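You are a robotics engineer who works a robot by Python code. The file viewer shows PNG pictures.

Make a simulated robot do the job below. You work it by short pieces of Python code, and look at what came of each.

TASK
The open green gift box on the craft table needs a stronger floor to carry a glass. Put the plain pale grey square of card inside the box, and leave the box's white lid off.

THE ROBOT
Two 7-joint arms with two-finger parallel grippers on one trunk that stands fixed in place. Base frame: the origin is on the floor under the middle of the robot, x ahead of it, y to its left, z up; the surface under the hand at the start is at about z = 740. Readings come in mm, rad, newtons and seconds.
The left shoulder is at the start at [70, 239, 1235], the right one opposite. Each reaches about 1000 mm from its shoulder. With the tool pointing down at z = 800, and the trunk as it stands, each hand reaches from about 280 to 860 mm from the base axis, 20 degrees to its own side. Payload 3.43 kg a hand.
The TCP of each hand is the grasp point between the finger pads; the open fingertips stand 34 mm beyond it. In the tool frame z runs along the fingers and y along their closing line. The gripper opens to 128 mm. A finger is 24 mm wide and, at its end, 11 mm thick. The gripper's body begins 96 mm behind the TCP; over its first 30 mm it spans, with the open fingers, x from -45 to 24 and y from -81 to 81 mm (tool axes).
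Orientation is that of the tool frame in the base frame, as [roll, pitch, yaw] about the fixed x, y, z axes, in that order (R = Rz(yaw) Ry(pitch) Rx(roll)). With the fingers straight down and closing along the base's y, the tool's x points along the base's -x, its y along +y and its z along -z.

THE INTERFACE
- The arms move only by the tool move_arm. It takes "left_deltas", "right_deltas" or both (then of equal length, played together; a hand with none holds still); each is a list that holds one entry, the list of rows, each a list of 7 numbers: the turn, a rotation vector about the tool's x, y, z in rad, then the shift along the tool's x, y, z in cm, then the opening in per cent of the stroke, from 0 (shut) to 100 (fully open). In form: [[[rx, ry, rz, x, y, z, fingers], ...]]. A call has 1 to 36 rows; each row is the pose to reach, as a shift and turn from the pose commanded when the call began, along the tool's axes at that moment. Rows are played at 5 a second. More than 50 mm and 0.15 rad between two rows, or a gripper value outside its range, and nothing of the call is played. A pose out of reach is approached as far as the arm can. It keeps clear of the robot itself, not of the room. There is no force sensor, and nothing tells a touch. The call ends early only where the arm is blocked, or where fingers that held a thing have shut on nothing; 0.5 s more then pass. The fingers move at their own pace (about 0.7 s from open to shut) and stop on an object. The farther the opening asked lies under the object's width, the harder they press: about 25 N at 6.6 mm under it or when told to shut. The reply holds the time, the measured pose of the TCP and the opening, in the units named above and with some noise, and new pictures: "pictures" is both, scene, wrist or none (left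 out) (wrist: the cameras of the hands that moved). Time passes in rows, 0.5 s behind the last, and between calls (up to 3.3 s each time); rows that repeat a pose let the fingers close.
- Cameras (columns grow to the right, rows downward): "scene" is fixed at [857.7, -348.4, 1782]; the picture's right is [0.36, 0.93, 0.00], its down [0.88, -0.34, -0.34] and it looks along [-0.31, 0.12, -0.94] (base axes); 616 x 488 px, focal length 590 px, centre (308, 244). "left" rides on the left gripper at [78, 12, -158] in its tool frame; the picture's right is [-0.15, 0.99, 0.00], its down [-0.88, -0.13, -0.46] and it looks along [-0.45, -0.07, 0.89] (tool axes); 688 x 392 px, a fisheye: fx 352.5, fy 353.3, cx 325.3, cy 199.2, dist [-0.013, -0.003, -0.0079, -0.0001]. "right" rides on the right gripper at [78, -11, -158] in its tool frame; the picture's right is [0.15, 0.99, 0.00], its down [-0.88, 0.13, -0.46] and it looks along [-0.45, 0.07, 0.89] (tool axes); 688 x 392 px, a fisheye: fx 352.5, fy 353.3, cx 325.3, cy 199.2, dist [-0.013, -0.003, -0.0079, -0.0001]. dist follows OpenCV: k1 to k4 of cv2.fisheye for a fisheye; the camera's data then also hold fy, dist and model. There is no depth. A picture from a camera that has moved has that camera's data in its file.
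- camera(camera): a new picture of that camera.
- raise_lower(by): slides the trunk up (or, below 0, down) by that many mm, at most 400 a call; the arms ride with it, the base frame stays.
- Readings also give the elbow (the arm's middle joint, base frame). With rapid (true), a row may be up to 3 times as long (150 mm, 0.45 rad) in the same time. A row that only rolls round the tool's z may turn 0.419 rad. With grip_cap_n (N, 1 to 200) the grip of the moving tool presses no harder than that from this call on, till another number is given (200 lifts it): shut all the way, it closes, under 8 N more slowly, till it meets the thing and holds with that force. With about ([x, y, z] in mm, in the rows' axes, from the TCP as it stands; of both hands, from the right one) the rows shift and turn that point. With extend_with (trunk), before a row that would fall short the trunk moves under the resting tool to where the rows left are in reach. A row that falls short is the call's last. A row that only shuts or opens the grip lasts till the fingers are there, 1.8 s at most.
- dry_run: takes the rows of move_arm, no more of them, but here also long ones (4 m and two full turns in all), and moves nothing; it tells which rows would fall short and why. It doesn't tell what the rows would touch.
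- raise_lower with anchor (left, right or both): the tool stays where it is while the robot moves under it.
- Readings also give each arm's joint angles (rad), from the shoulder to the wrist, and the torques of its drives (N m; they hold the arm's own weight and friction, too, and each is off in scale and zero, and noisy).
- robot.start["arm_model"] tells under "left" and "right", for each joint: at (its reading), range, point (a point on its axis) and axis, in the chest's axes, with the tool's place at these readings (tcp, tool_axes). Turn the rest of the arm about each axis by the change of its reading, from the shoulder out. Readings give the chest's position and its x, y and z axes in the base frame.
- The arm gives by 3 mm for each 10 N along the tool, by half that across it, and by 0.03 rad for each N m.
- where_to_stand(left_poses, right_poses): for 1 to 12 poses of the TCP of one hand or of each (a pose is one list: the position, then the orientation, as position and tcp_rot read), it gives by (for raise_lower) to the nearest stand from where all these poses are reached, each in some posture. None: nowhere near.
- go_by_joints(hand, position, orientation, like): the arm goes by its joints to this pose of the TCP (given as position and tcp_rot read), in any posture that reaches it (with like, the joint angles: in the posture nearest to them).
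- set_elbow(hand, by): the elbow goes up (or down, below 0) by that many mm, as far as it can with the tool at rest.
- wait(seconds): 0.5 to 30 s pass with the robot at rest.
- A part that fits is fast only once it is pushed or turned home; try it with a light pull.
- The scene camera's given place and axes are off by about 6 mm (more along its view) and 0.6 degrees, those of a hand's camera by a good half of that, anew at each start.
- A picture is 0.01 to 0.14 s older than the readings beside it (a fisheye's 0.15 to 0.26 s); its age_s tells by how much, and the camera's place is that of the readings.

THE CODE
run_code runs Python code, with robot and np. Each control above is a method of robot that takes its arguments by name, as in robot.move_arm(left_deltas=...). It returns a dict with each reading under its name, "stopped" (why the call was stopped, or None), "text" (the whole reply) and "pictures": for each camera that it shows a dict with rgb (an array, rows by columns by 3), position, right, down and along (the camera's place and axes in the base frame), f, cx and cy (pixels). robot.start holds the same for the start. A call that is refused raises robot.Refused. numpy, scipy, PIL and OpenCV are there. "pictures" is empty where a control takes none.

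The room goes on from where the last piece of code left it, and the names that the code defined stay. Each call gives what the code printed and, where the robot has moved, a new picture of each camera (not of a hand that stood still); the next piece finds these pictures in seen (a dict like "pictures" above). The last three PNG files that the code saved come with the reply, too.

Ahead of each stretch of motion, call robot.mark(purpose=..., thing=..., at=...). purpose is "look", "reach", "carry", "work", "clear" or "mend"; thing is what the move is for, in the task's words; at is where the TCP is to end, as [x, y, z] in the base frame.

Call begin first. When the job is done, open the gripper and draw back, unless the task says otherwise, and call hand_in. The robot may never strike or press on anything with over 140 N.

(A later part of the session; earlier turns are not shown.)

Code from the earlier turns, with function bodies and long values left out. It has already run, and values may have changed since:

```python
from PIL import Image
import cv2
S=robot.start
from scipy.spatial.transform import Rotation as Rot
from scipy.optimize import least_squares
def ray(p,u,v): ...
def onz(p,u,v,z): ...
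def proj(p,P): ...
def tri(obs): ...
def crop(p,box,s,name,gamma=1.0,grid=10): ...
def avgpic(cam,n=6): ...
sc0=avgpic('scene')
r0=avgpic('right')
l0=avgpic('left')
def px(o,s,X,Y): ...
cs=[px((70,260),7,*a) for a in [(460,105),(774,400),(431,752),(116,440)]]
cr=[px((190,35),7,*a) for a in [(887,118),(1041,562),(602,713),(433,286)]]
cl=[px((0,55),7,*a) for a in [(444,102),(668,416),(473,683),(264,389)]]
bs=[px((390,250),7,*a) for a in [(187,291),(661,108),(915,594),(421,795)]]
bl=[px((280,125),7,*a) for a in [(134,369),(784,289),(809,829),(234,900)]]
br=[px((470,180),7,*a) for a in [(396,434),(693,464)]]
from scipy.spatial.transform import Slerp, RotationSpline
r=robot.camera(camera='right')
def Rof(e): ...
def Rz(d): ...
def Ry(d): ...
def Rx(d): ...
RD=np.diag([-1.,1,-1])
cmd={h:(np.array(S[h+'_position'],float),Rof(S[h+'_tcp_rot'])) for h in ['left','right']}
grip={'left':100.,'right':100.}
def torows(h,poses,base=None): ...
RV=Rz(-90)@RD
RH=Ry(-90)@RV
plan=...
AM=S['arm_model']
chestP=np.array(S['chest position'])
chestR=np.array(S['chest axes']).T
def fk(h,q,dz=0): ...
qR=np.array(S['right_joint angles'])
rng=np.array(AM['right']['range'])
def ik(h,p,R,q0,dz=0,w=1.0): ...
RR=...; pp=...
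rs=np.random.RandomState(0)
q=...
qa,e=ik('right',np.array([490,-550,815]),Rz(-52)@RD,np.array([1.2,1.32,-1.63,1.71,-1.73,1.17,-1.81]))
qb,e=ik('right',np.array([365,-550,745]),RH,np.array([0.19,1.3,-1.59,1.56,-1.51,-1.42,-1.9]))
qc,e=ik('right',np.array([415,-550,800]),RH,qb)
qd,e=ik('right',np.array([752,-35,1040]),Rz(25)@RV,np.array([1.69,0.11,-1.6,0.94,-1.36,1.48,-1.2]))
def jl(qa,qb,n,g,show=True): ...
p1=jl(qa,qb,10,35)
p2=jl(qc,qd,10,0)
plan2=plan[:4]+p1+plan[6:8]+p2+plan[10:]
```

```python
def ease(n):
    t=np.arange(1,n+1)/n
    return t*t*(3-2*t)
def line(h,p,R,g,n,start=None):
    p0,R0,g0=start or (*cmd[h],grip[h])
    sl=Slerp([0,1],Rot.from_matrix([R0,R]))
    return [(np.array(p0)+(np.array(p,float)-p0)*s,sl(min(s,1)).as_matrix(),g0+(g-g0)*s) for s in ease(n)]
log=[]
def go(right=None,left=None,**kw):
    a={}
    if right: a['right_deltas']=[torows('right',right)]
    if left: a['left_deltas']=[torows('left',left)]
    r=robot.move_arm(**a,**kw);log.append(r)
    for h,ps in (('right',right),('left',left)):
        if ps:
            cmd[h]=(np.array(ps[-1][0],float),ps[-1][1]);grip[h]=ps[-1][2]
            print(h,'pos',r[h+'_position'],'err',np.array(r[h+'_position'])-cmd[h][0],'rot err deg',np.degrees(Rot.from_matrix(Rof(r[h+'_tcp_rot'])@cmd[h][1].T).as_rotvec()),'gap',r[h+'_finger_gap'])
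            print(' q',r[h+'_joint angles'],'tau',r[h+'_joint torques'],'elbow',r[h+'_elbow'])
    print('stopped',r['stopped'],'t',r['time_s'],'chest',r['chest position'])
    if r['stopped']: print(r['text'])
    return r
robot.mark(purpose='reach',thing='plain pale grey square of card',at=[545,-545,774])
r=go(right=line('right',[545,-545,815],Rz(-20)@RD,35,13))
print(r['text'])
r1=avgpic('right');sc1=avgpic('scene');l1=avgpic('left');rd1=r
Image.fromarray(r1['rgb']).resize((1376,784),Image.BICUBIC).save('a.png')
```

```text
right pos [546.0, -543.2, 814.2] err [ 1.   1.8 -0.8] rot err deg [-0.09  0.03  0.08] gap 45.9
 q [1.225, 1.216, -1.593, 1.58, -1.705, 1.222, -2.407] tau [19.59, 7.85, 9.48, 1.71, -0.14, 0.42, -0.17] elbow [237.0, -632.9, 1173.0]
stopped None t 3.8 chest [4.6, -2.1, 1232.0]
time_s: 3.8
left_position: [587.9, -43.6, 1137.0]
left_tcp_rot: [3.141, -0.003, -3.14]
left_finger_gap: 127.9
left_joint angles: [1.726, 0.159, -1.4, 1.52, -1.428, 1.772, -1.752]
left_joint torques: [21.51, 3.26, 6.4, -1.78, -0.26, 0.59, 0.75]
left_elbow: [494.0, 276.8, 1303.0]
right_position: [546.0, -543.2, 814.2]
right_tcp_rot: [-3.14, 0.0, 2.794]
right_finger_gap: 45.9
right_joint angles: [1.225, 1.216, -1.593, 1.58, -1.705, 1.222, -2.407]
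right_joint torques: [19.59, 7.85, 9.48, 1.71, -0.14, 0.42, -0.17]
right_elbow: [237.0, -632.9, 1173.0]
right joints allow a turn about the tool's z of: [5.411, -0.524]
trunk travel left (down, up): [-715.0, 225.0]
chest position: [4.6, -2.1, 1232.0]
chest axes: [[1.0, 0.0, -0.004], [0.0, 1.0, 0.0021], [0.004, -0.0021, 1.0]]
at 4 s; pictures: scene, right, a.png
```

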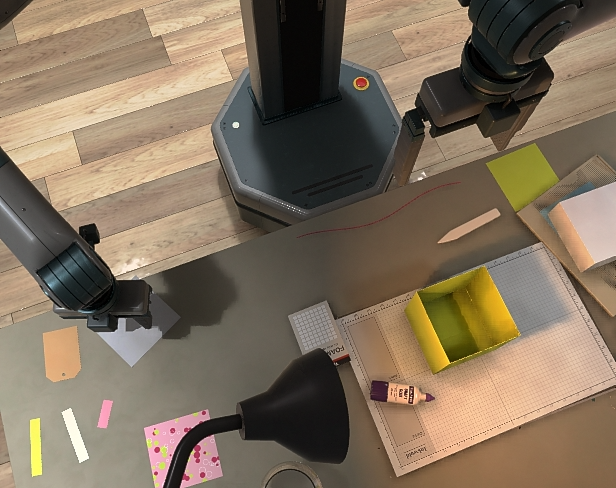

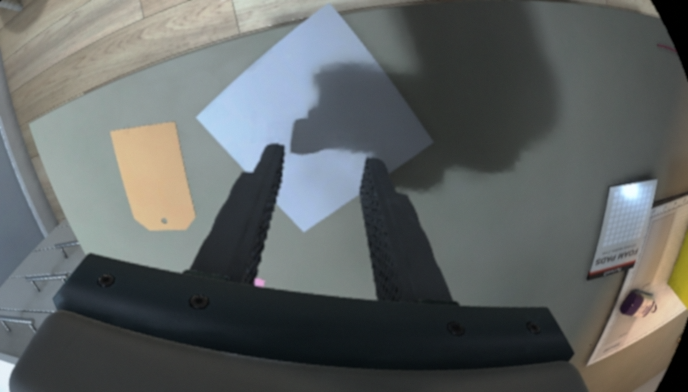

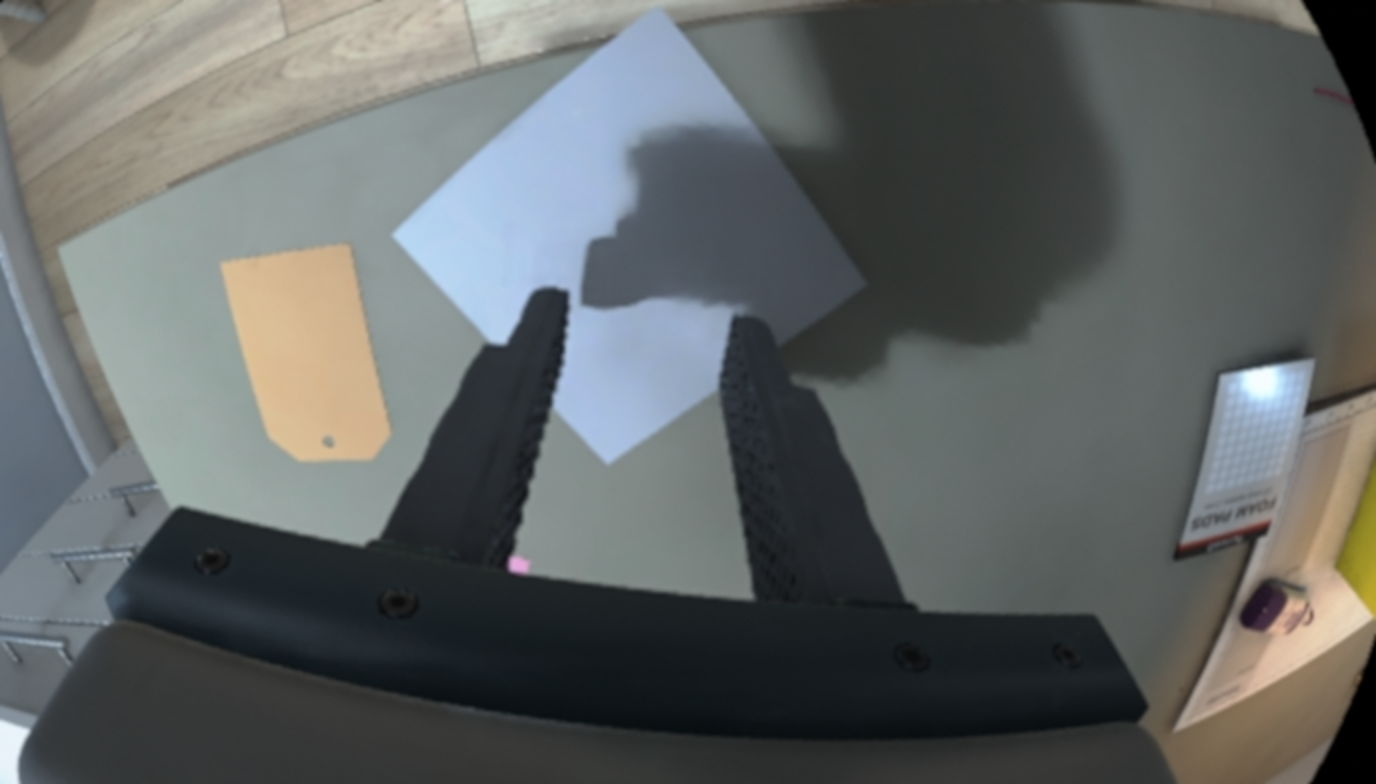

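```python
from scipy.ndimage import map_coordinates, gaussian_filter
def edgepts(p,a,b,w=3.0,t0=.08,t1=.92,n=40,minc=6):
    im=p['rgb'].astype(float)
    da,db=ray(p,*a),ray(p,*b);out=[]
    for t in np.linspace(t0,t1,n):
        d=da*(1-t)+db*t;u=proj(p,p['position']+d*100)[0];u2=proj(p,p['position']+(d+(db-da)*.01)*100)[0]
        tg=(u2-u)/np.linalg.norm(u2-u);nr=np.array([-tg[1],tg[0]])
        s=np.arange(-w,w+.01,.25);pr=0
        for k in (-1,0,1):
            pts=u+k*tg+s[:,None]*nr
            pr=pr+np.stack([map_coordinates(im[...,c],[pts[:,1],pts[:,0]],order=1,mode='nearest') for c in range(3)],1)/3
        g=np.linalg.norm(np.gradient(pr,axis=0),axis=1)*4;i=g.argmax()
        if g[i]<minc or i<2 or i>len(s)-3: continue
        m=np.clip(g-.5*g[i],0,None)*(abs(s-s[i])<2)
        out.append(u+nr*(m@s)/m.sum())
    return np.array(out)
def fitplane(p,pts,thr=.4):
    D=np.array([ray(p,*u) for u in pts]);best=None
    for i in range(len(D)):
        for j in range(i+3,len(D)):
            n=np.cross(D[i],D[j]);n/=np.linalg.norm(n);inl=abs(D@n)*p['f']<thr
            if best is None or inl.sum()>best.sum(): best=inl
    n=np.linalg.svd(D[best])[2][-1]
    return n,best.sum()
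def refine(p,c,**kw):
    N=[];cnt=[]
    for i in range(len(c)):
        n,k=fitplane(p,edgepts(p,c[i],c[(i+1)%len(c)],**kw));N.append(n);cnt.append(int(k))
    out=[]
    for i in range(len(c)):
        d=np.cross(N[i-1],N[i]);d*=np.sign(d@p['along']);out.append(proj(p,p['position']+100*d)[0])
    out=np.array(out);print('inl',cnt,'shift',np.linalg.norm(out-np.array(c),axis=1))
    return out
cs_=refine(sc0,cs);cr_=refine(r0,cr);cl_=refine(l0,cl)
cr1=refine(r1,[px((0,0),2,*a) for a in [(661,6),(868,284),(608,465),(392,235)]])
for i in range(4): print(tri([(r0,*cr_[i]),(r1,*cr1[i])]),onz(r1,*cr1[i],741))
crop(l1,(0,55,130,185),7,'b.png')
crop(r1,(170,120,470,320),4,'a.png',0.6,20)
crop(l0,(170,90,500,290),4,'c.png',0.9,20)
```

```text
inl [39, 40, 40, 36] shift [0.22 0.44 0.24 0.22]
inl [40, 40, 40, 40] shift [0.26 0.28 0.38 0.29]
inl [40, 40, 40, 40] shift [0.86 0.14 0.89 0.15]
inl [40, 30, 28, 40] shift [1.56 0.61 0.23 0.19]
(array([ 448.99, -522.19,  727.59]), [np.float64(0.1), np.float64(0.1)]) [ 450.15 -522.44  741.  ]
(array([ 553.27, -469.11,  748.31]), [np.float64(1.0), np.float64(1.0)]) [ 556.86 -467.79  741.  ]
(array([ 605.46, -572.56,  750.09]), [np.float64(0.1), np.float64(0.1)]) [ 610.97 -574.44  741.  ]
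(array([ 502.98, -626.27,  746.96]), [np.float64(0.9), np.float64(0.9)]) [ 504.77 -628.89  741.  ]
at 4 s; pictures: b.png, a.png, c.png
```

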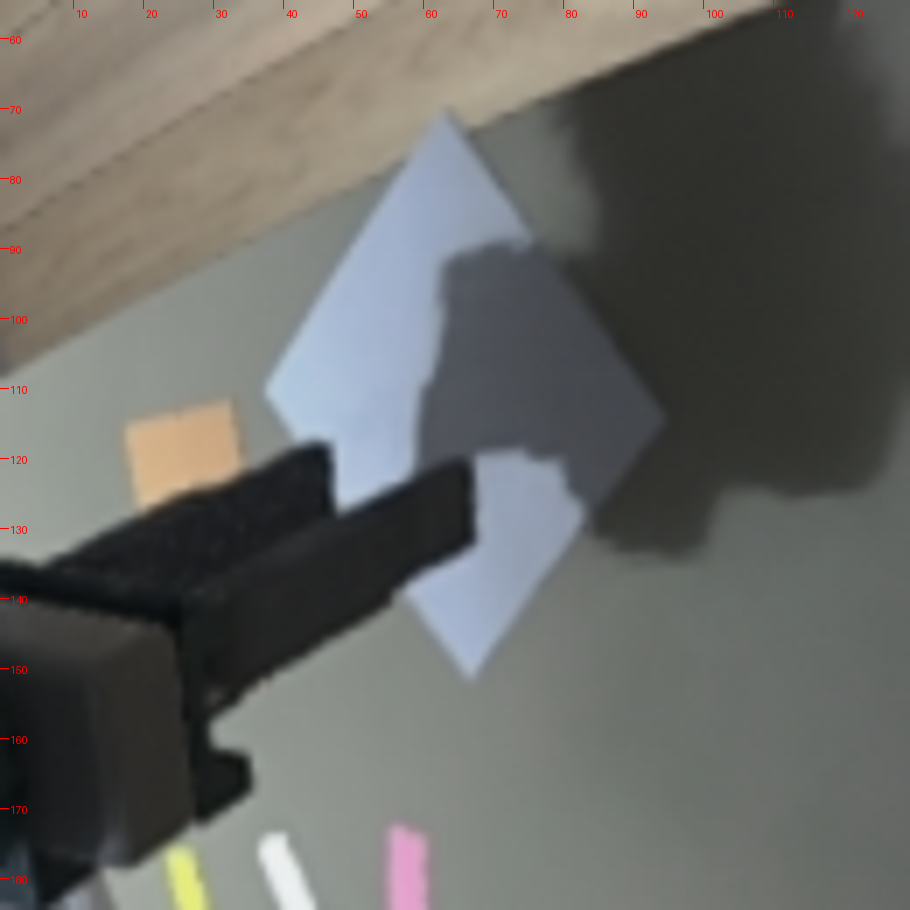

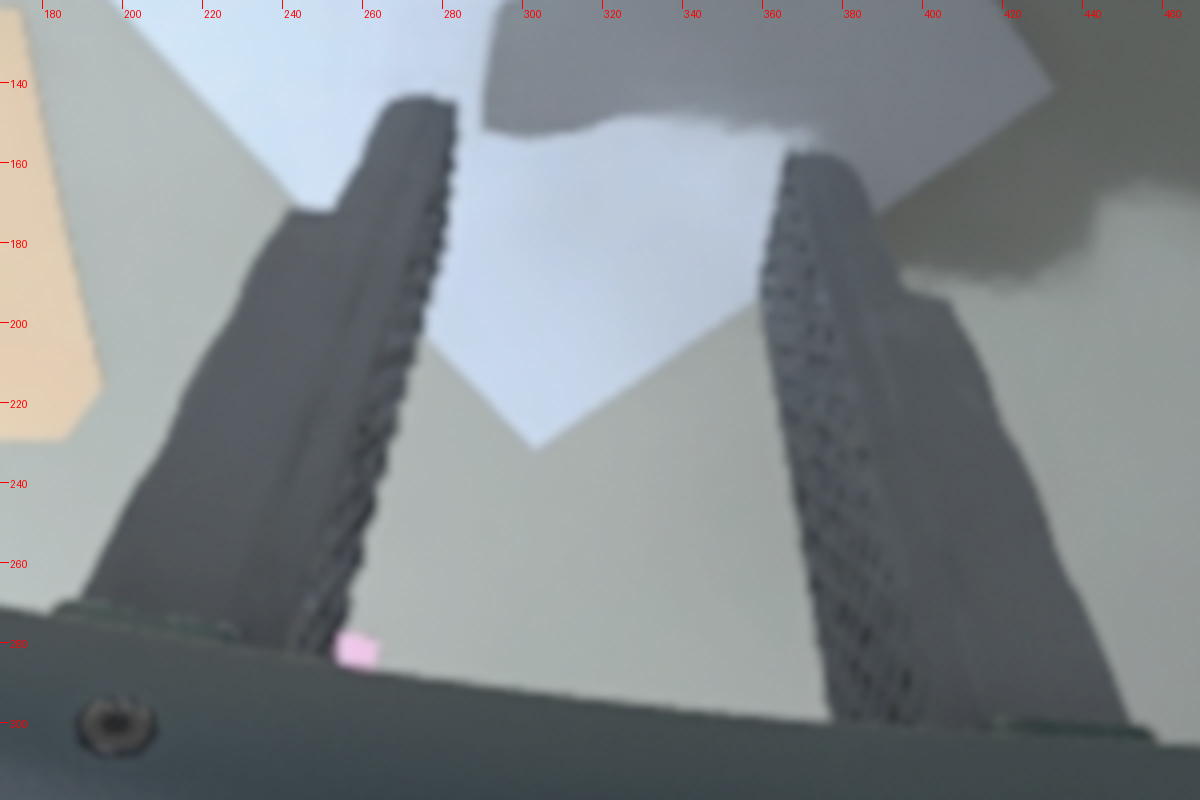

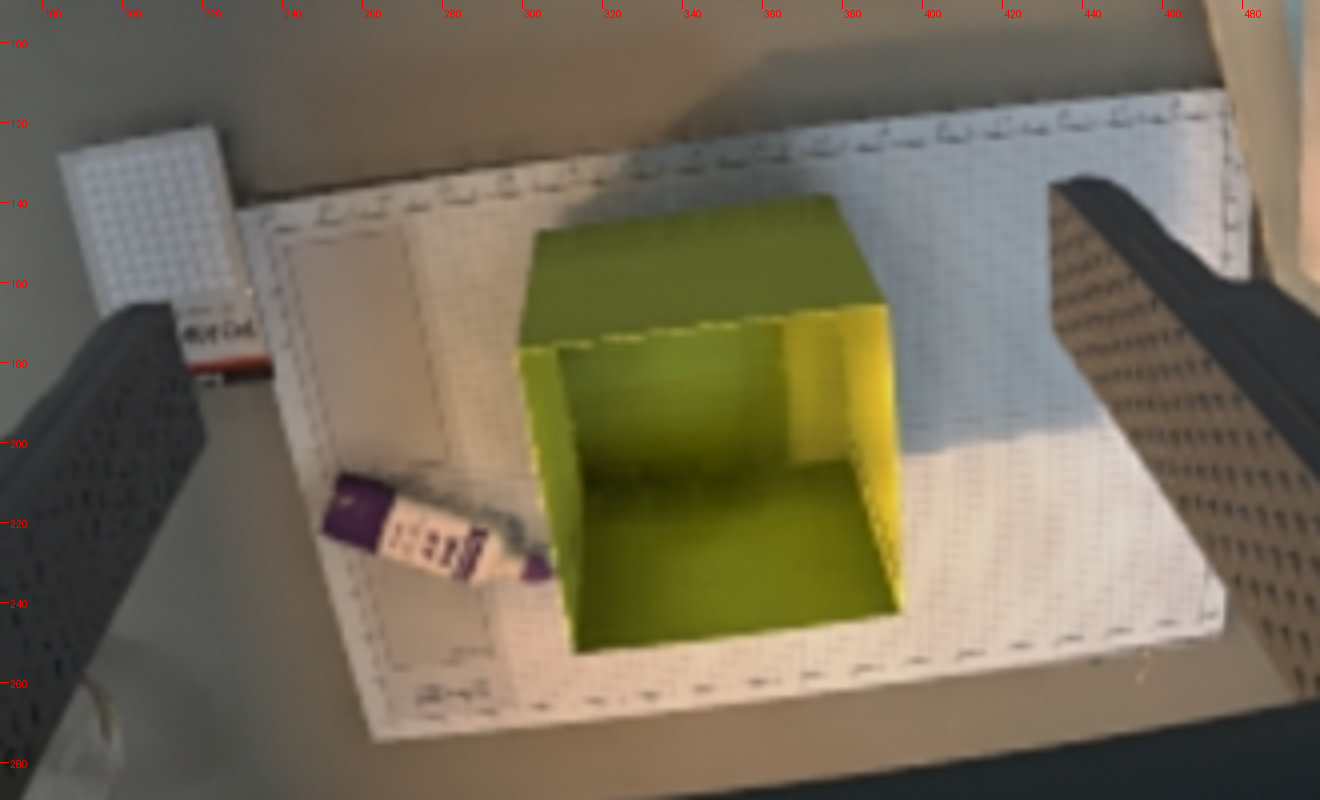

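```python
views={'s0':('scene',sc0),'r0':('right',r0),'l0':('left',l0),'r1':('right',r1)}
h2=lambda L:[px((0,0),2,*a) for a in L]
obs=[]  # (view, point name, u, v, sigma)
def add(v,name,pts,sig=.35,idx=None):
    for i,u in zip(idx or range(len(pts)),pts): obs.append((v,(name,i),u[0],u[1],sig))
add('s0','card',cs_,.25);add('r0','card',cr_,.25);add('l0','card',cl_,.4);add('r1','card',cr1,.3)
add('s0','pink',refine(sc0,h2([(288,856),(416,818),(446,951),(318,990)]) [:4],w=2.5)[:3] if False else h2([(288,856),(416,818),(446,951)]),.6)
add('r0','pink',refine(r0,h2([(535,374),(646,396),(621,489),(517,468)])),.4)
add('l0','pink',h2([(164,396),(241,389)]),.7)
add('s0','tag',h2([(85,666),(154,652),(127,748.5)]),.6);add('r0','tag',[px((190,35),7,*a) for a in [(146,222),(371,272),(194,549)]],.4)
add('l0','tag',[px((0,55),7,*a) for a in [(124,424),(234,400),(227,660)]],.4);add('r1','tag',h2([(220,264),(350,243),(328,441)]),.6)
add('s0','mat',h2([(796,953),(1084,485)]),.6);add('l0','mat',[px((170,90),4,*a) for a in [(373,743),(1222,86)]],.5)
add('r0','mat',h2([(833,588)]),.8);add('r1','mat',h2([(1173,731)]),.8)
add('s0','gr',h2([(972,326),(1071,286),(875,486)]),.6);add('r0','gr',h2([(1229,286),(1277,301),(1106,356)]),.8);add('l0','gr',h2([(731,161)]),.8,[2])
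bs_=refine(sc0,bs,w=1.5)
add('s0','box',bs,.4);add('l0','box',bl,.4);add('r0','box',br,.5)
add('s0','box',[px((390,250),7,99,425),px((390,250),7,304,874)],.4,[4,7]);add('l0','box',[px((280,125),7,169,159),px((280,125),7,688,92)],.4,[4,5]);add('r0','box',[px((470,180),7,219,211),px((470,180),7,505,255)],.5,[4,5])
# finger tip corners (tool frame)
def T(rd,h,v): return np.array(rd[h+'_position'])+Rof(rd[h+'_tcp_rot'])@np.array(v,float)
fixed=[('r1',T(rd1,'right',[11,-22.95,34]),px((170,120),4,458,99)),('r1',T(rd1,'right',[11,22.95,34]),px((170,120),4,787,149)),('r1',T(rd1,'right',[-11,22.95,34]),px((170,120),4,759,287)),
('l0',T(S,'left',[11,64,34]),px((170,90),4,1050,183)),('l0',T(S,'left',[-11,64,34]),px((170,90),4,1054,333)),('l0',T(S,'left',[11,-64,34]),px((170,90),4,171,304)),('l0',T(S,'left',[-11,-64,34]),px((170,90),4,207,437))]
for v,P,u in fixed: print(v,proj(views[v][1],P)[0],np.array(u))
def corr(p,m):
    M=np.stack([p['right'],p['down'],p['along']],1);M=Rot.from_matrix(M).as_matrix()
    q=dict(p);q['position']=p['position']+M@m[:3];M2=M@Rot.from_rotvec(np.radians(m[3:])).as_matrix()
    q['right'],q['down'],q['along']=M2.T;return q
def sq(cx,cy,z,yaw,a,b,i):
    s=[(-1,-1),(-1,1),(1,1),(1,-1)][i];return np.array([cx,cy,z])+Rz(yaw)@[s[0]*a/2,s[1]*b/2,0]
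def BA(extra=None,show=True):
    P={'scene':np.zeros(6),'left':np.zeros(6),'right':np.zeros(6),'zt':np.array([740.]),'card':np.array([529,-550,27,119.5]),'box':np.array([752,-35,0,123,123,744,870.])}
    for v,(c,p) in views.items():
        if c!='scene':P[v]=np.zeros(6)
    for v,n,u,w,s in obs:
        if n[0] not in('card','box','card2') and n not in P: P[n]=onz(views[v][1],u,w,740)[:2]
        if n[0]=='card2': P['card2']=np.array([480,-550,0.])
    ks=list(P);ix=np.cumsum([0]+[len(P[k]) for k in ks])
    un=lambda x:{k:x[ix[i]:ix[i+1]] for i,k in enumerate(ks)}
    def pt(Q,n):
        if n[0]=='card': c=Q['card'];return sq(c[0],c[1],Q['zt'][0]+1,c[2],c[3],c[3],(n[1]+1)%4)
        if n[0]=='card2': c=Q['card2'];return sq(c[0],c[1],Q['zt'][0]+1,c[2],Q['card'][3],Q['card'][3],(n[1]+1)%4)
        if n[0]=='box': b=Q['box'];return sq(b[0],b[1],b[6] if n[1]<4 else b[5],b[2],b[3],b[4],n[1]%4)
        return np.r_[Q[n],Q['box'][5] if n[0]=='mat' else Q['zt'][0]]
    def f(x):
        Q=un(x);V={v:corr(p,Q[c]+(Q[v] if v in Q else 0)) for v,(c,p) in views.items()};R=[]
        for v,n,u,w,s in obs:R+=list((proj(V[v],pt(Q,n))[0]-[u,w])/s)
        for v,Pp,u in fixed:R+=list((proj(corr(views[v][1],Q[views[v][0]]),Pp)[0]-u)/1.2)
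        R+=list(Q['scene']/[4,4,7,.4,.4,.4])
        for c in('left','right'):R+=list(Q[c]/[2,2,3,.25,.25,.25])
        for v in views:
            if v in Q:R+=list(Q[v]/[.5,.5,.5,.1,.1,.1])
        if extra:R+=list(extra(Q))
        return np.array(R)
    s=least_squares(f,np.concatenate([P[k] for k in ks]),loss='soft_l1',f_scale=2)
    Q=un(s.x);sd=un(np.sqrt(np.diag(np.linalg.inv(s.jac.T@s.jac))))
    if show:
        for k in ks:
            if isinstance(k,str):print(k,Q[k],'+-',sd[k])
        print('rms',np.sqrt(np.mean(s.fun**2)),[(o[:2],s.fun[2*i:2*i+2].round(1).tolist()) for i,o in enumerate(obs) if np.abs(s.fun[2*i:2*i+2]).max()>2])
    return Q
Q=BA()
```

```text
inl [40, 38, 37, 40] shift [0.41 1.16 0.12 0.36]
inl [37, 40, 40, 40] shift [0.74 1.01 0.78 0.48]
r1 [289.7  144.23] [284.   144.25]
r1 [367.9  155.34] [366.25 156.75]
r1 [360.84 188.99] [359.25 191.25]
l0 [431.38 134.8 ] [432.   135.25]
l0 [432.46 169.14] [433.   172.75]
l0 [218.82 164.55] [212.25 165.5 ]
l0 [227.94 196.67] [221.25 198.75]
scene [ 1.32  4.78  7.64  0.48  0.31 -0.21] +- [2.57 3.04 1.65 0.16 0.14 0.13]
left [ 1.35 -0.91  6.3   0.17  0.17 -0.23] +- [0.66 0.68 1.11 0.16 0.14 0.13]
right [ 2.06 -1.91  3.92 -0.22 -0.08 -0.19] +- [0.62 0.64 1.53 0.13 0.12 0.13]
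zt [738.74] +- [1.72]
card [ 530.94 -546.82   27.25  118.17] +- [0.91 0.69 0.15 0.32]
box [750.1  -30.66  -0.02 121.3  121.27 745.34 869.04] +- [1.34 0.95 0.18 0.52 0.51 2.06 1.73]
r0 [-0.    0.07  0.03 -0.04 -0.03 -0.03] +- [0.47 0.48 0.47 0.08 0.08 0.08]
l0 [-0.01  0.13 -0.05  0.    0.01 -0.02] +- [0.48 0.49 0.5  0.09 0.09 0.09]
r1 [-0.03 -0.22 -0.05  0.02 -0.    0.  ] +- [0.46 0.48 0.48 0.09 0.09 0.08]
rms 0.5858587129128882 []
at 4 s; pictures: none, as the robot has not moved
```

```python
fixed_all=fixed;fixed=[]
Q=BA()
r1c=corr(r1,Q['right']);r0c=corr(r0,Q['right'])
for p,a,b in [(r1c,(35,120),(295,21)),(r1c,(345,12),(620,6)),(r0c,(170,45),(295,55)),(r0c,(325,58),(470,88))]:
    E=np.array([onz(p,*u,Q['zt'][0]) for u in edgepts(p,a,b)]);k=np.polyfit(E[:,1]+550,E[:,0],1);print(len(E),np.degrees(k[0]),k[1],np.std(E[:,0]-np.polyval(k,E[:,1]+550)))
```

```text
scene [-0.32  3.31  2.34  0.53  0.31 -0.12] +- [2.69 3.04 2.53 0.16 0.15 0.15]
left [-0.21  1.08  0.61  0.14  0.13 -0.13] +- [1.63 1.71 2.22 0.16 0.15 0.16]
right [ 0.32 -1.   -1.68 -0.22 -0.09 -0.1 ] +- [1.51 1.66 2.1  0.14 0.13 0.16]
zt [744.15] +- [2.38]
card [ 529.1  -548.3    27.17  118.21] +- [1.71 1.55 0.17 0.37]
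box [749.31 -32.32  -0.13 121.38 121.35 750.88 874.58] +- [1.99 1.83 0.2  0.56 0.55 2.71 2.4 ]
r0 [ 0.09  0.03 -0.02 -0.03 -0.   -0.02] +- [0.48 0.48 0.49 0.09 0.08 0.08]
l0 [-0.01  0.07  0.02  0.02  0.02 -0.02] +- [0.49 0.5  0.5  0.1  0.1  0.1 ]
r1 [-0.07 -0.1  -0.02 -0.   -0.01 -0.  ] +- [0.47 0.48 0.49 0.09 0.09 0.08]
rms 0.5134463545534036 []
22 -0.9640453012391562 456.06477549371533 0.8270734321842055
21 0.3710628852064643 456.4308944764106 0.7603640374443662
39 -0.09286910028660873 458.35664557493516 0.8304988479415352
40 -0.6625606569338996 459.8812906948618 0.7508786551481065
at 4 s; pictures: none, as the robot has not moved
```

```python
r=go(right=line('right',[541,-544,774],Rz(-20)@RD,35,6));rd2=r
r2=avgpic('right',4);l2=avgpic('left',4)
crop(l2,(0,55,130,185),7,'b.png')
```

```text
right pos [541.0, -542.4, 776.0] err [0.  1.6 2. ] rot err deg [-0.09  0.03  0.08] gap 45.9
 q [1.182, 1.192, -1.641, 1.545, -1.719, 1.134, -2.405] tau [19.09, 7.76, 9.14, 2.07, -0.14, 0.23, -0.17] elbow [244.0, -627.0, 1160.6]
stopped None t 5.5 chest [4.5, -3.1, 1233.8]
at 5 s; pictures: scene, right, b.png
```

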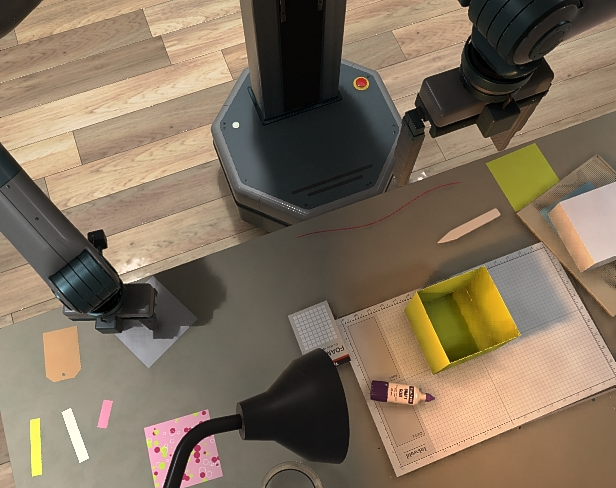

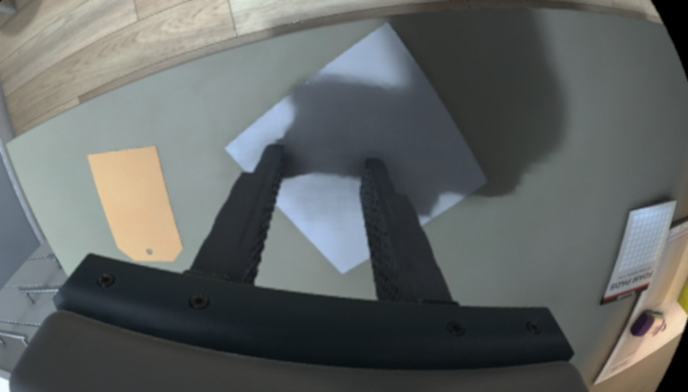

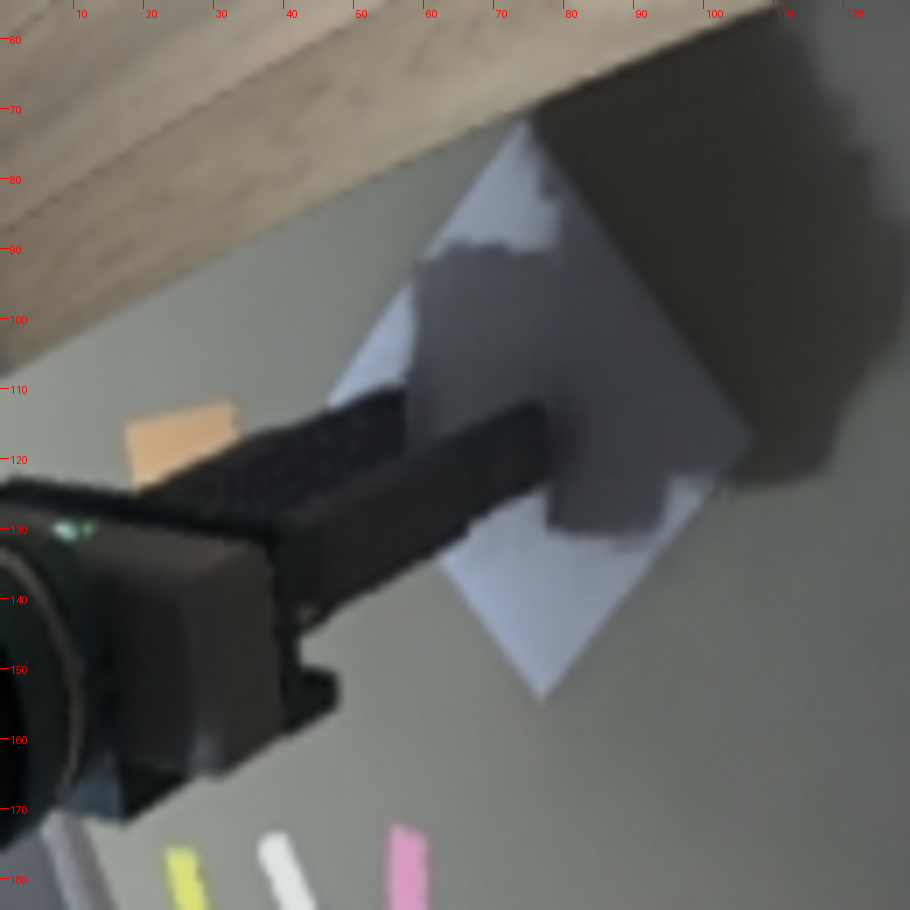

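```python
r2=avgpic('right',5);sc2=avgpic('scene',5)
cr2=refine(r2,[(387,22),(486,181),(343,273),(224,148)]);cr2=refine(r2,cr2)
views['r2']=('right',r2)
add('r2','card2',cr2,.4)
add('r2','tag',[(87,154),(156,145.3),(149.5,251)],.8)
Q=BA()
d=np.abs(sc2['rgb'].astype(float)-sc0['rgb']).max(2)
Image.fromarray((d*4).clip(0,255).astype(np.uint8)).resize((1232,976)).save('a.png')
crop(r2,(200,10,510,290),4,'b.png',0.7,20)
c=Q['card2']
for s in(-1,1):
    P=T(rd2,'right',[0,s*28,34]);print(P,Rz(-c[2])@(P-[c[0],c[1],0]))
```

```text
inl [40, 21, 28, 32] shift [0.67 1.37 1.38 0.29]
inl [40, 22, 28, 32] shift [0.02 0.04 0.07 0.02]
scene [-0.03  3.83  0.56  0.52  0.33 -0.12] +- [2.7  3.09 2.55 0.16 0.15 0.15]
left [ 0.61  1.03  0.71  0.14  0.17 -0.12] +- [1.63 1.7  2.22 0.16 0.15 0.16]
right [-0.34 -1.06 -1.61 -0.22 -0.08 -0.1 ] +- [1.51 1.65 2.09 0.13 0.12 0.15]
zt [741.6] +- [2.4]
card [ 529.44 -548.9    27.17  118.67] +- [1.69 1.56 0.17 0.37]
box [750.42 -31.06  -0.13 121.84 121.81 748.68 872.83] +- [2.   1.81 0.2  0.57 0.56 2.72 2.42]
r0 [ 0.11 -0.   -0.02 -0.02  0.   -0.02] +- [0.48 0.48 0.49 0.08 0.08 0.08]
l0 [ 0.04  0.06  0.02  0.02  0.03 -0.02] +- [0.5 0.5 0.5 0.1 0.1 0.1]
r1 [-0.03 -0.39  1.17  0.03  0.    0.  ] +- [0.43 0.46 0.69 0.09 0.08 0.08]
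r2 [-0.1   0.32 -1.24 -0.05 -0.02 -0.  ] +- [0.45 0.46 0.74 0.09 0.09 0.09]
card2 [ 541.76 -521.99   26.32] +- [1.7  1.54 0.21]
rms 0.570276214892503 []
[ 531.44 -568.78  742.04] [-29.99 -37.36 742.04]
[ 550.52 -516.13  741.96] [ 10.45   1.37 741.96]
at 5 s; pictures: a.png, b.png
```

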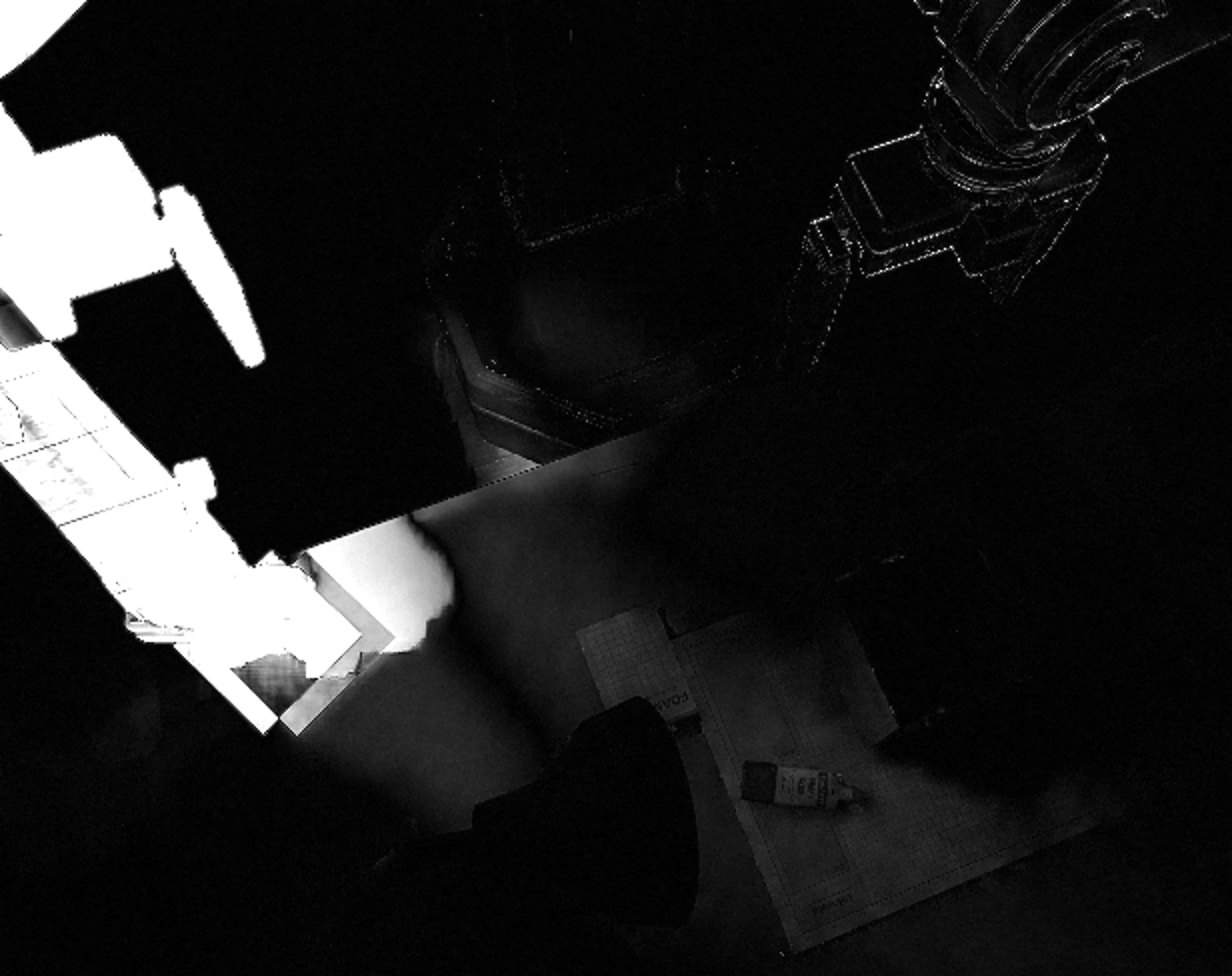

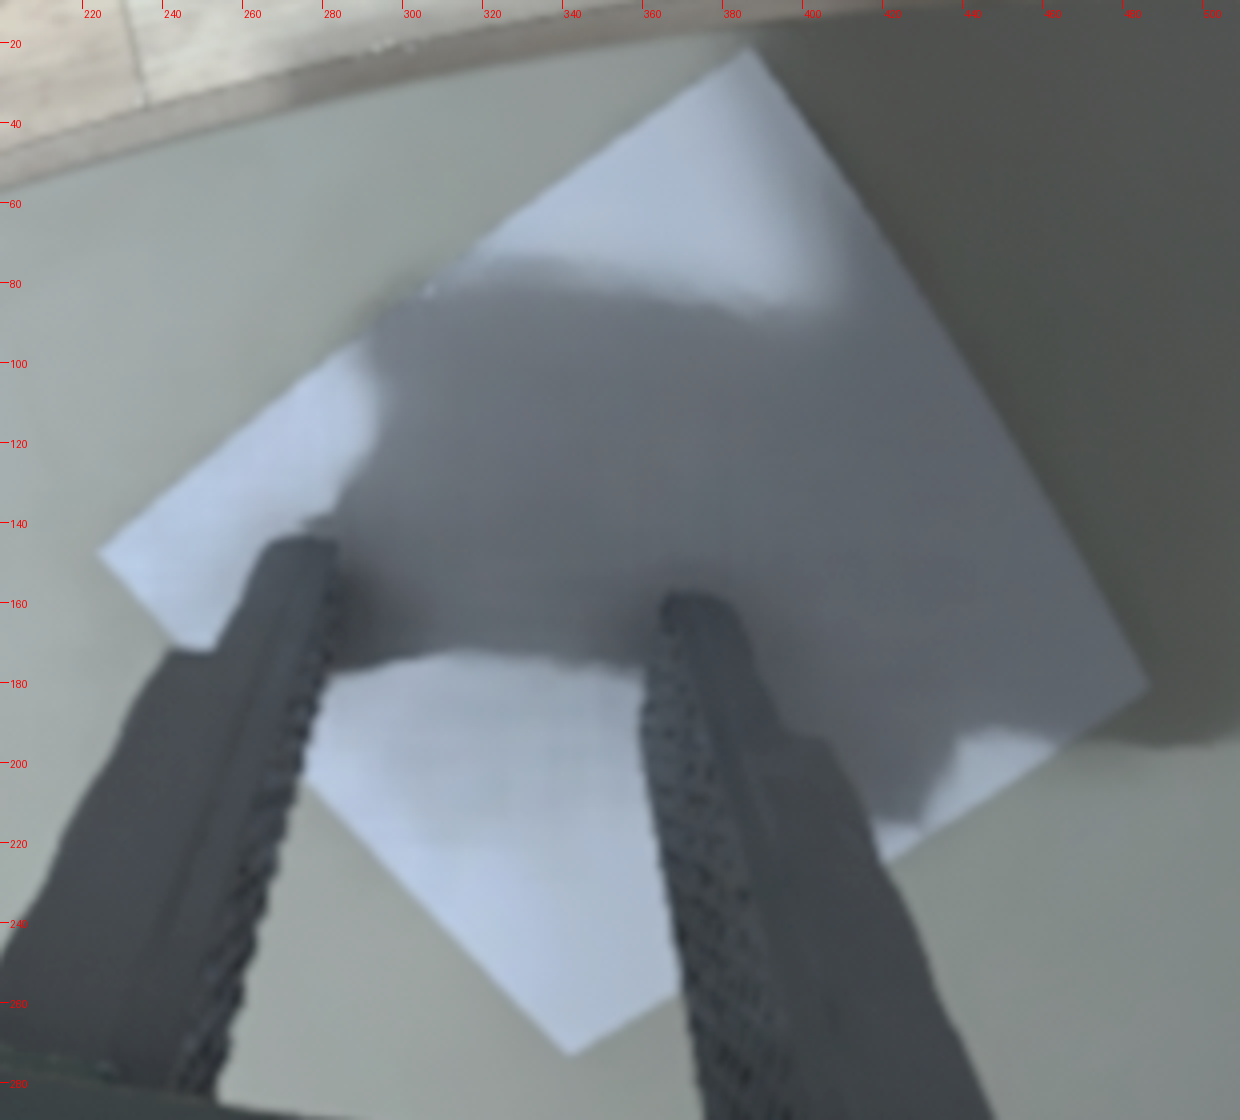

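```python
c0=np.array([*Q['card2'][:2],0]);a0=Q['card2'][2]
c1=np.array([479.,-535,0])
p0,R0=cmd['right'];off=p0-c0;off[2]=0
rows=[(np.array([*p0[:2],772.5]),R0,35)]
n=10
for i,s in enumerate(ease(n)):
    t=min(1,(i+1)/8);sa=t*t*(3-2*t)
    rows.append((c0+(c1-c0)*s+Rz(-a0*sa)@off+[0,0,772.5],Rz(-a0*sa)@R0,35))
robot.mark(purpose='work',thing='plain pale grey square of card',at=rows[-1][0].tolist())
r=go(right=rows);rd3=r
r3=avgpic('right',4);l3=avgpic('left',4)
crop(l3,(0,35,150,165),7,'b.png')
```

```text
right pos [468.1, -553.4, 775.9] err [-0.46  0.99  3.4 ] rot err deg [-0.19 -0.3   0.05] gap 45.9
 q [1.11, 1.346, -1.632, 1.742, -1.784, 1.082, -1.883] tau [14.02, 10.27, 8.76, 1.55, -0.08, 0.46, -0.28] elbow [182.0, -650.6, 1175.4]
stopped None t 8.0 chest [4.0, -3.0, 1233.8]
at 8 s; pictures: scene, right, b.png
```

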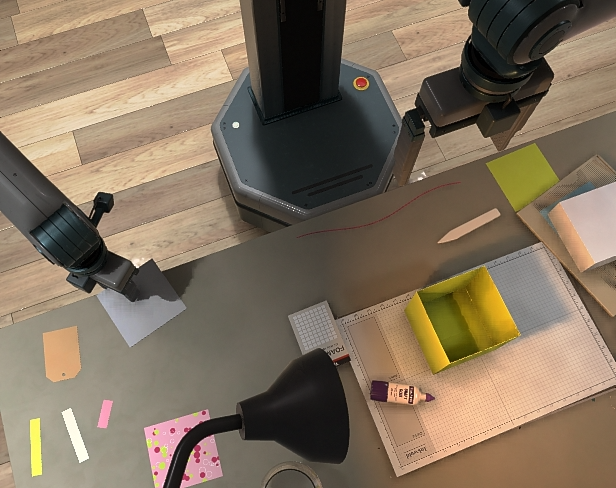

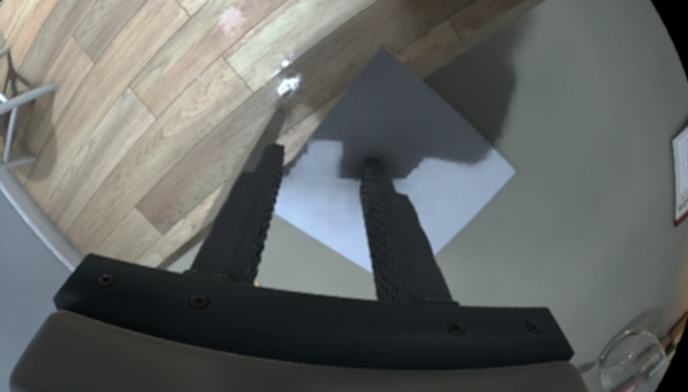

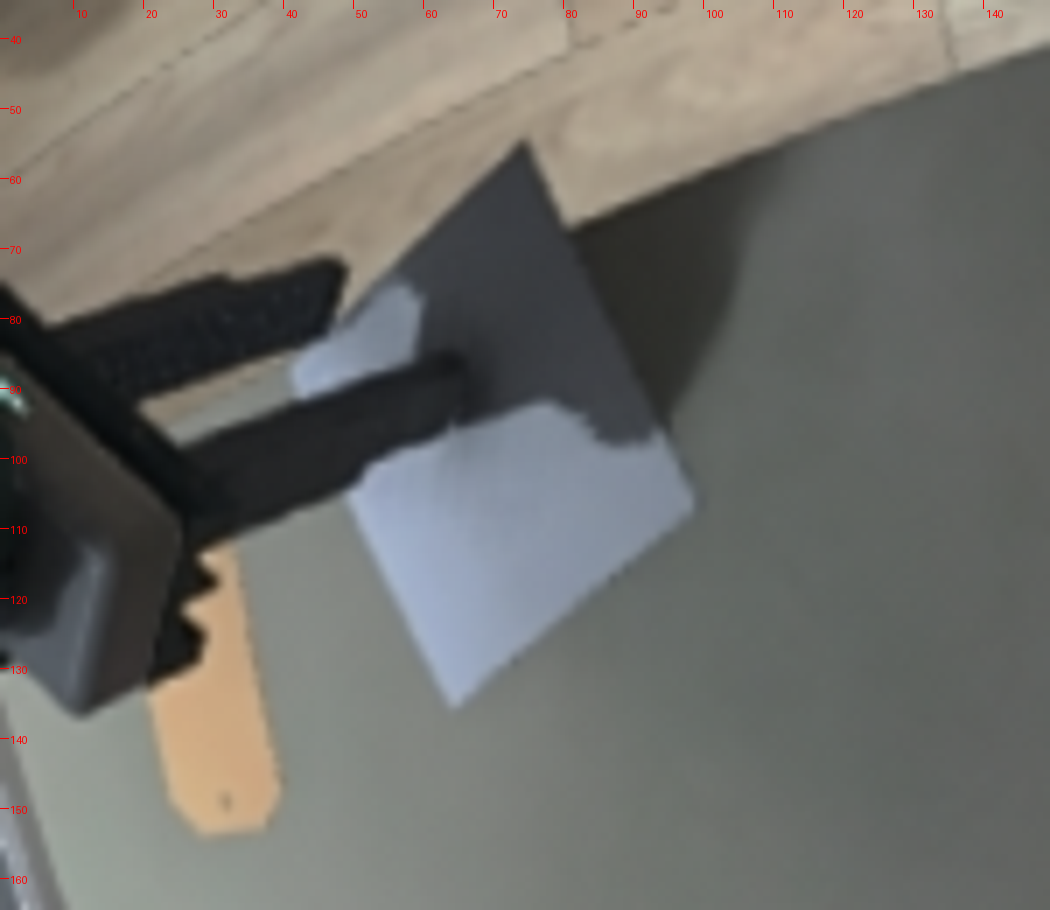

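```python
sc3=avgpic('scene',5)
ZC=742.0;L=118.8
def fitcard(pics,x0,ws=(6,3,2)):
    x=np.array(x0,float)
    for w in ws:
        E=[]
        for p in pics:
            cs=proj(p,[sq(x[0],x[1],ZC,x[2],L,L,i) for i in range(4)])
            for i in range(4):
                for u in edgepts(p,cs[i],cs[(i+1)%4],w=w,minc=4): E.append((i,onz(p,*u,ZC)))
        def f(x):
            return np.array([(Rz(-x[2])@(P-[x[0],x[1],0]))@[(-1,0,0),(0,1,0),(1,0,0),(0,-1,0)][i]-L/2 for i,P in E])
        s=least_squares(f,x,loss='cauchy',f_scale=.5);x=s.x
    return x,len(E),np.median(abs(s.fun))
sc3c,r3c,l3c=corr(sc3,Q['scene']),corr(r3,Q['right']),corr(l3,Q['left'])
print(onz(r3c,381,46,ZC),onz(r3c,516,172,ZC),onz(sc3c,131,347,ZC),onz(sc3c,186,307,ZC))
for p in (sc3c,r3c,l3c): print(fitcard([p],[504,-536,14]))
for s in(-1,1): print(T(rd3,'right',[0,s*28,34]))
for p,a,b in [(r3c,(428,76),(530,3)),(r3c,(190,272),(205,258))]:
    print(np.array([onz(p,*u,741) for u in edgepts(p,a,b,w=5,n=8)]))
crop(r3,(240,30,540,290),4,'a.png',0.7,20)
```

```text
[ 429.38 -485.61  742.  ] [ 544.98 -453.8   742.  ] [ 575.49 -565.83  742.  ] [ 541.37 -454.33  742.  ]
(array([ 501.63, -527.18,   15.48]), 155, np.float64(0.1373085006601471))
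(array([ 505.11, -536.42,   15.3 ]), 62, np.float64(0.12819093890007593))
(array([ 502.96, -526.52,   14.88]), 149, np.float64(0.2826145219543861))
[ 448.05 -572.86  741.86]
[ 488.51 -534.16  741.95]
[[ 457.84 -467.4   741.  ]
 [ 458.08 -449.    741.  ]]
[[ 468.24 -681.57  741.  ]
 [ 467.68 -678.99  741.  ]]
at 8 s; pictures: a.png
```

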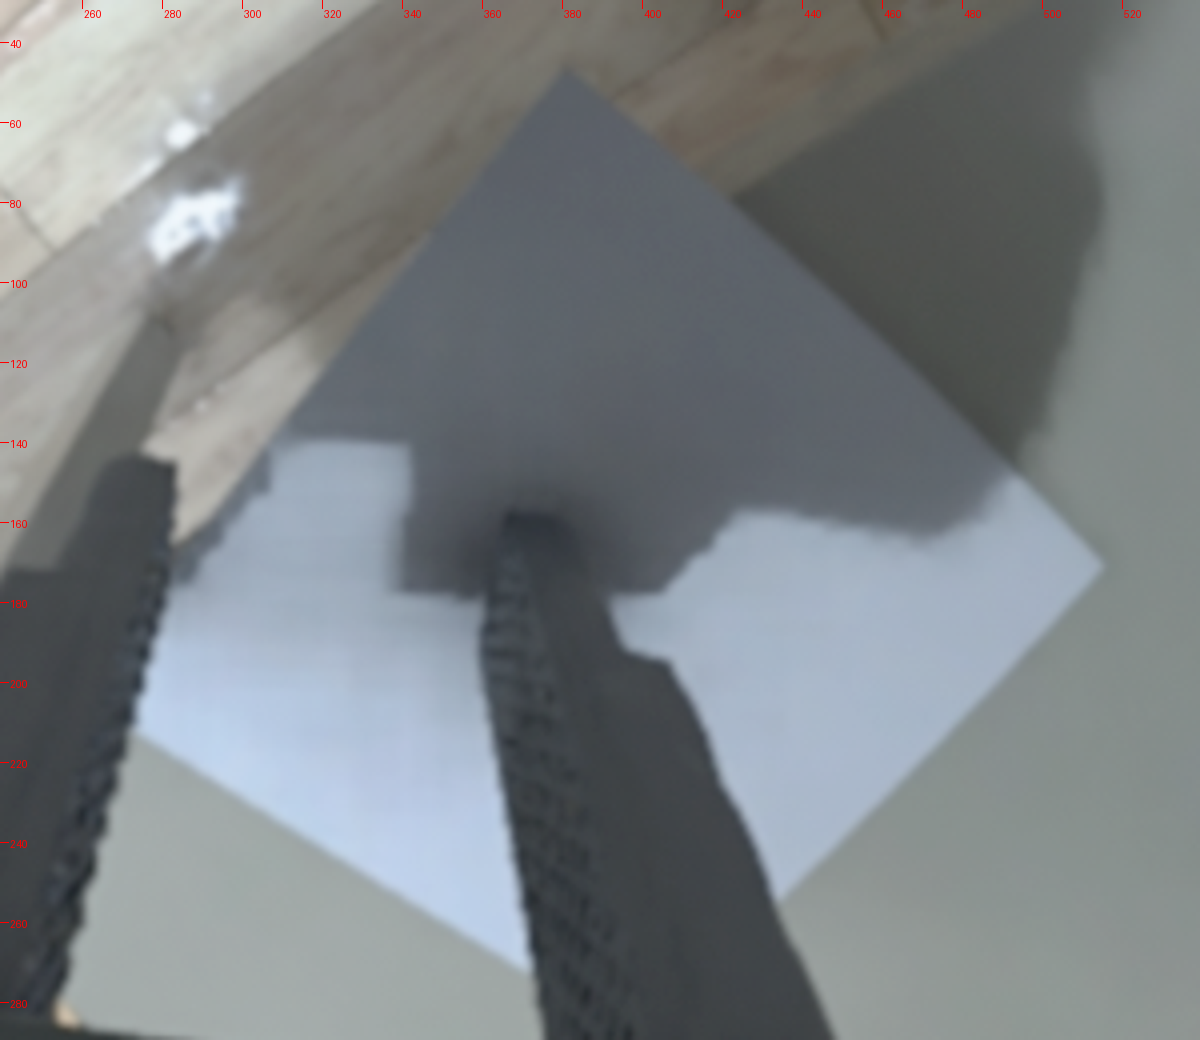

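```python
c0=np.array([502.5,-527,0]);a0=15.2;c1=np.array([475.,-529,0])
p0,R0=cmd['right'];off=Rz(a0)@[18,0,0];pn=c0+off
rows=[]
for s,z in [(0,780),(.12,786),(.45,788),(.8,787),(.97,782),(1,776),(1,772.5)]:
    rows.append((np.r_[(p0+(pn-p0)*s)[:2],z],R0,35))
for s in ease(8):
    rows.append((c0+(c1-c0)*s+Rz(-a0*s)@off+[0,0,772.5],Rz(-a0*s)@R0,35))
robot.mark(purpose='mend',thing='plain pale grey square of card',at=rows[-1][0].tolist())
r=go(right=rows);rd4=r
r4=avgpic('right',4);l4=avgpic('left',4);sc4=avgpic('scene',4)
crop(l4,(0,35,150,165),7,'b.png')
```

```text
right pos [493.0, -526.0, 774.7] err [0.  3.  2.2] rot err deg [-0.16 -0.19  0.24] gap 46.1
 q [1.131, 1.274, -1.627, 1.721, -1.792, 1.119, -1.569] tau [14.14, 9.65, 7.7, 2.33, 0.05, 0.54, -0.19] elbow [211.3, -640.7, 1165.7]
stopped None t 11.4 chest [4.1, -2.7, 1233.4]
at 11 s; pictures: scene, right, b.png
```

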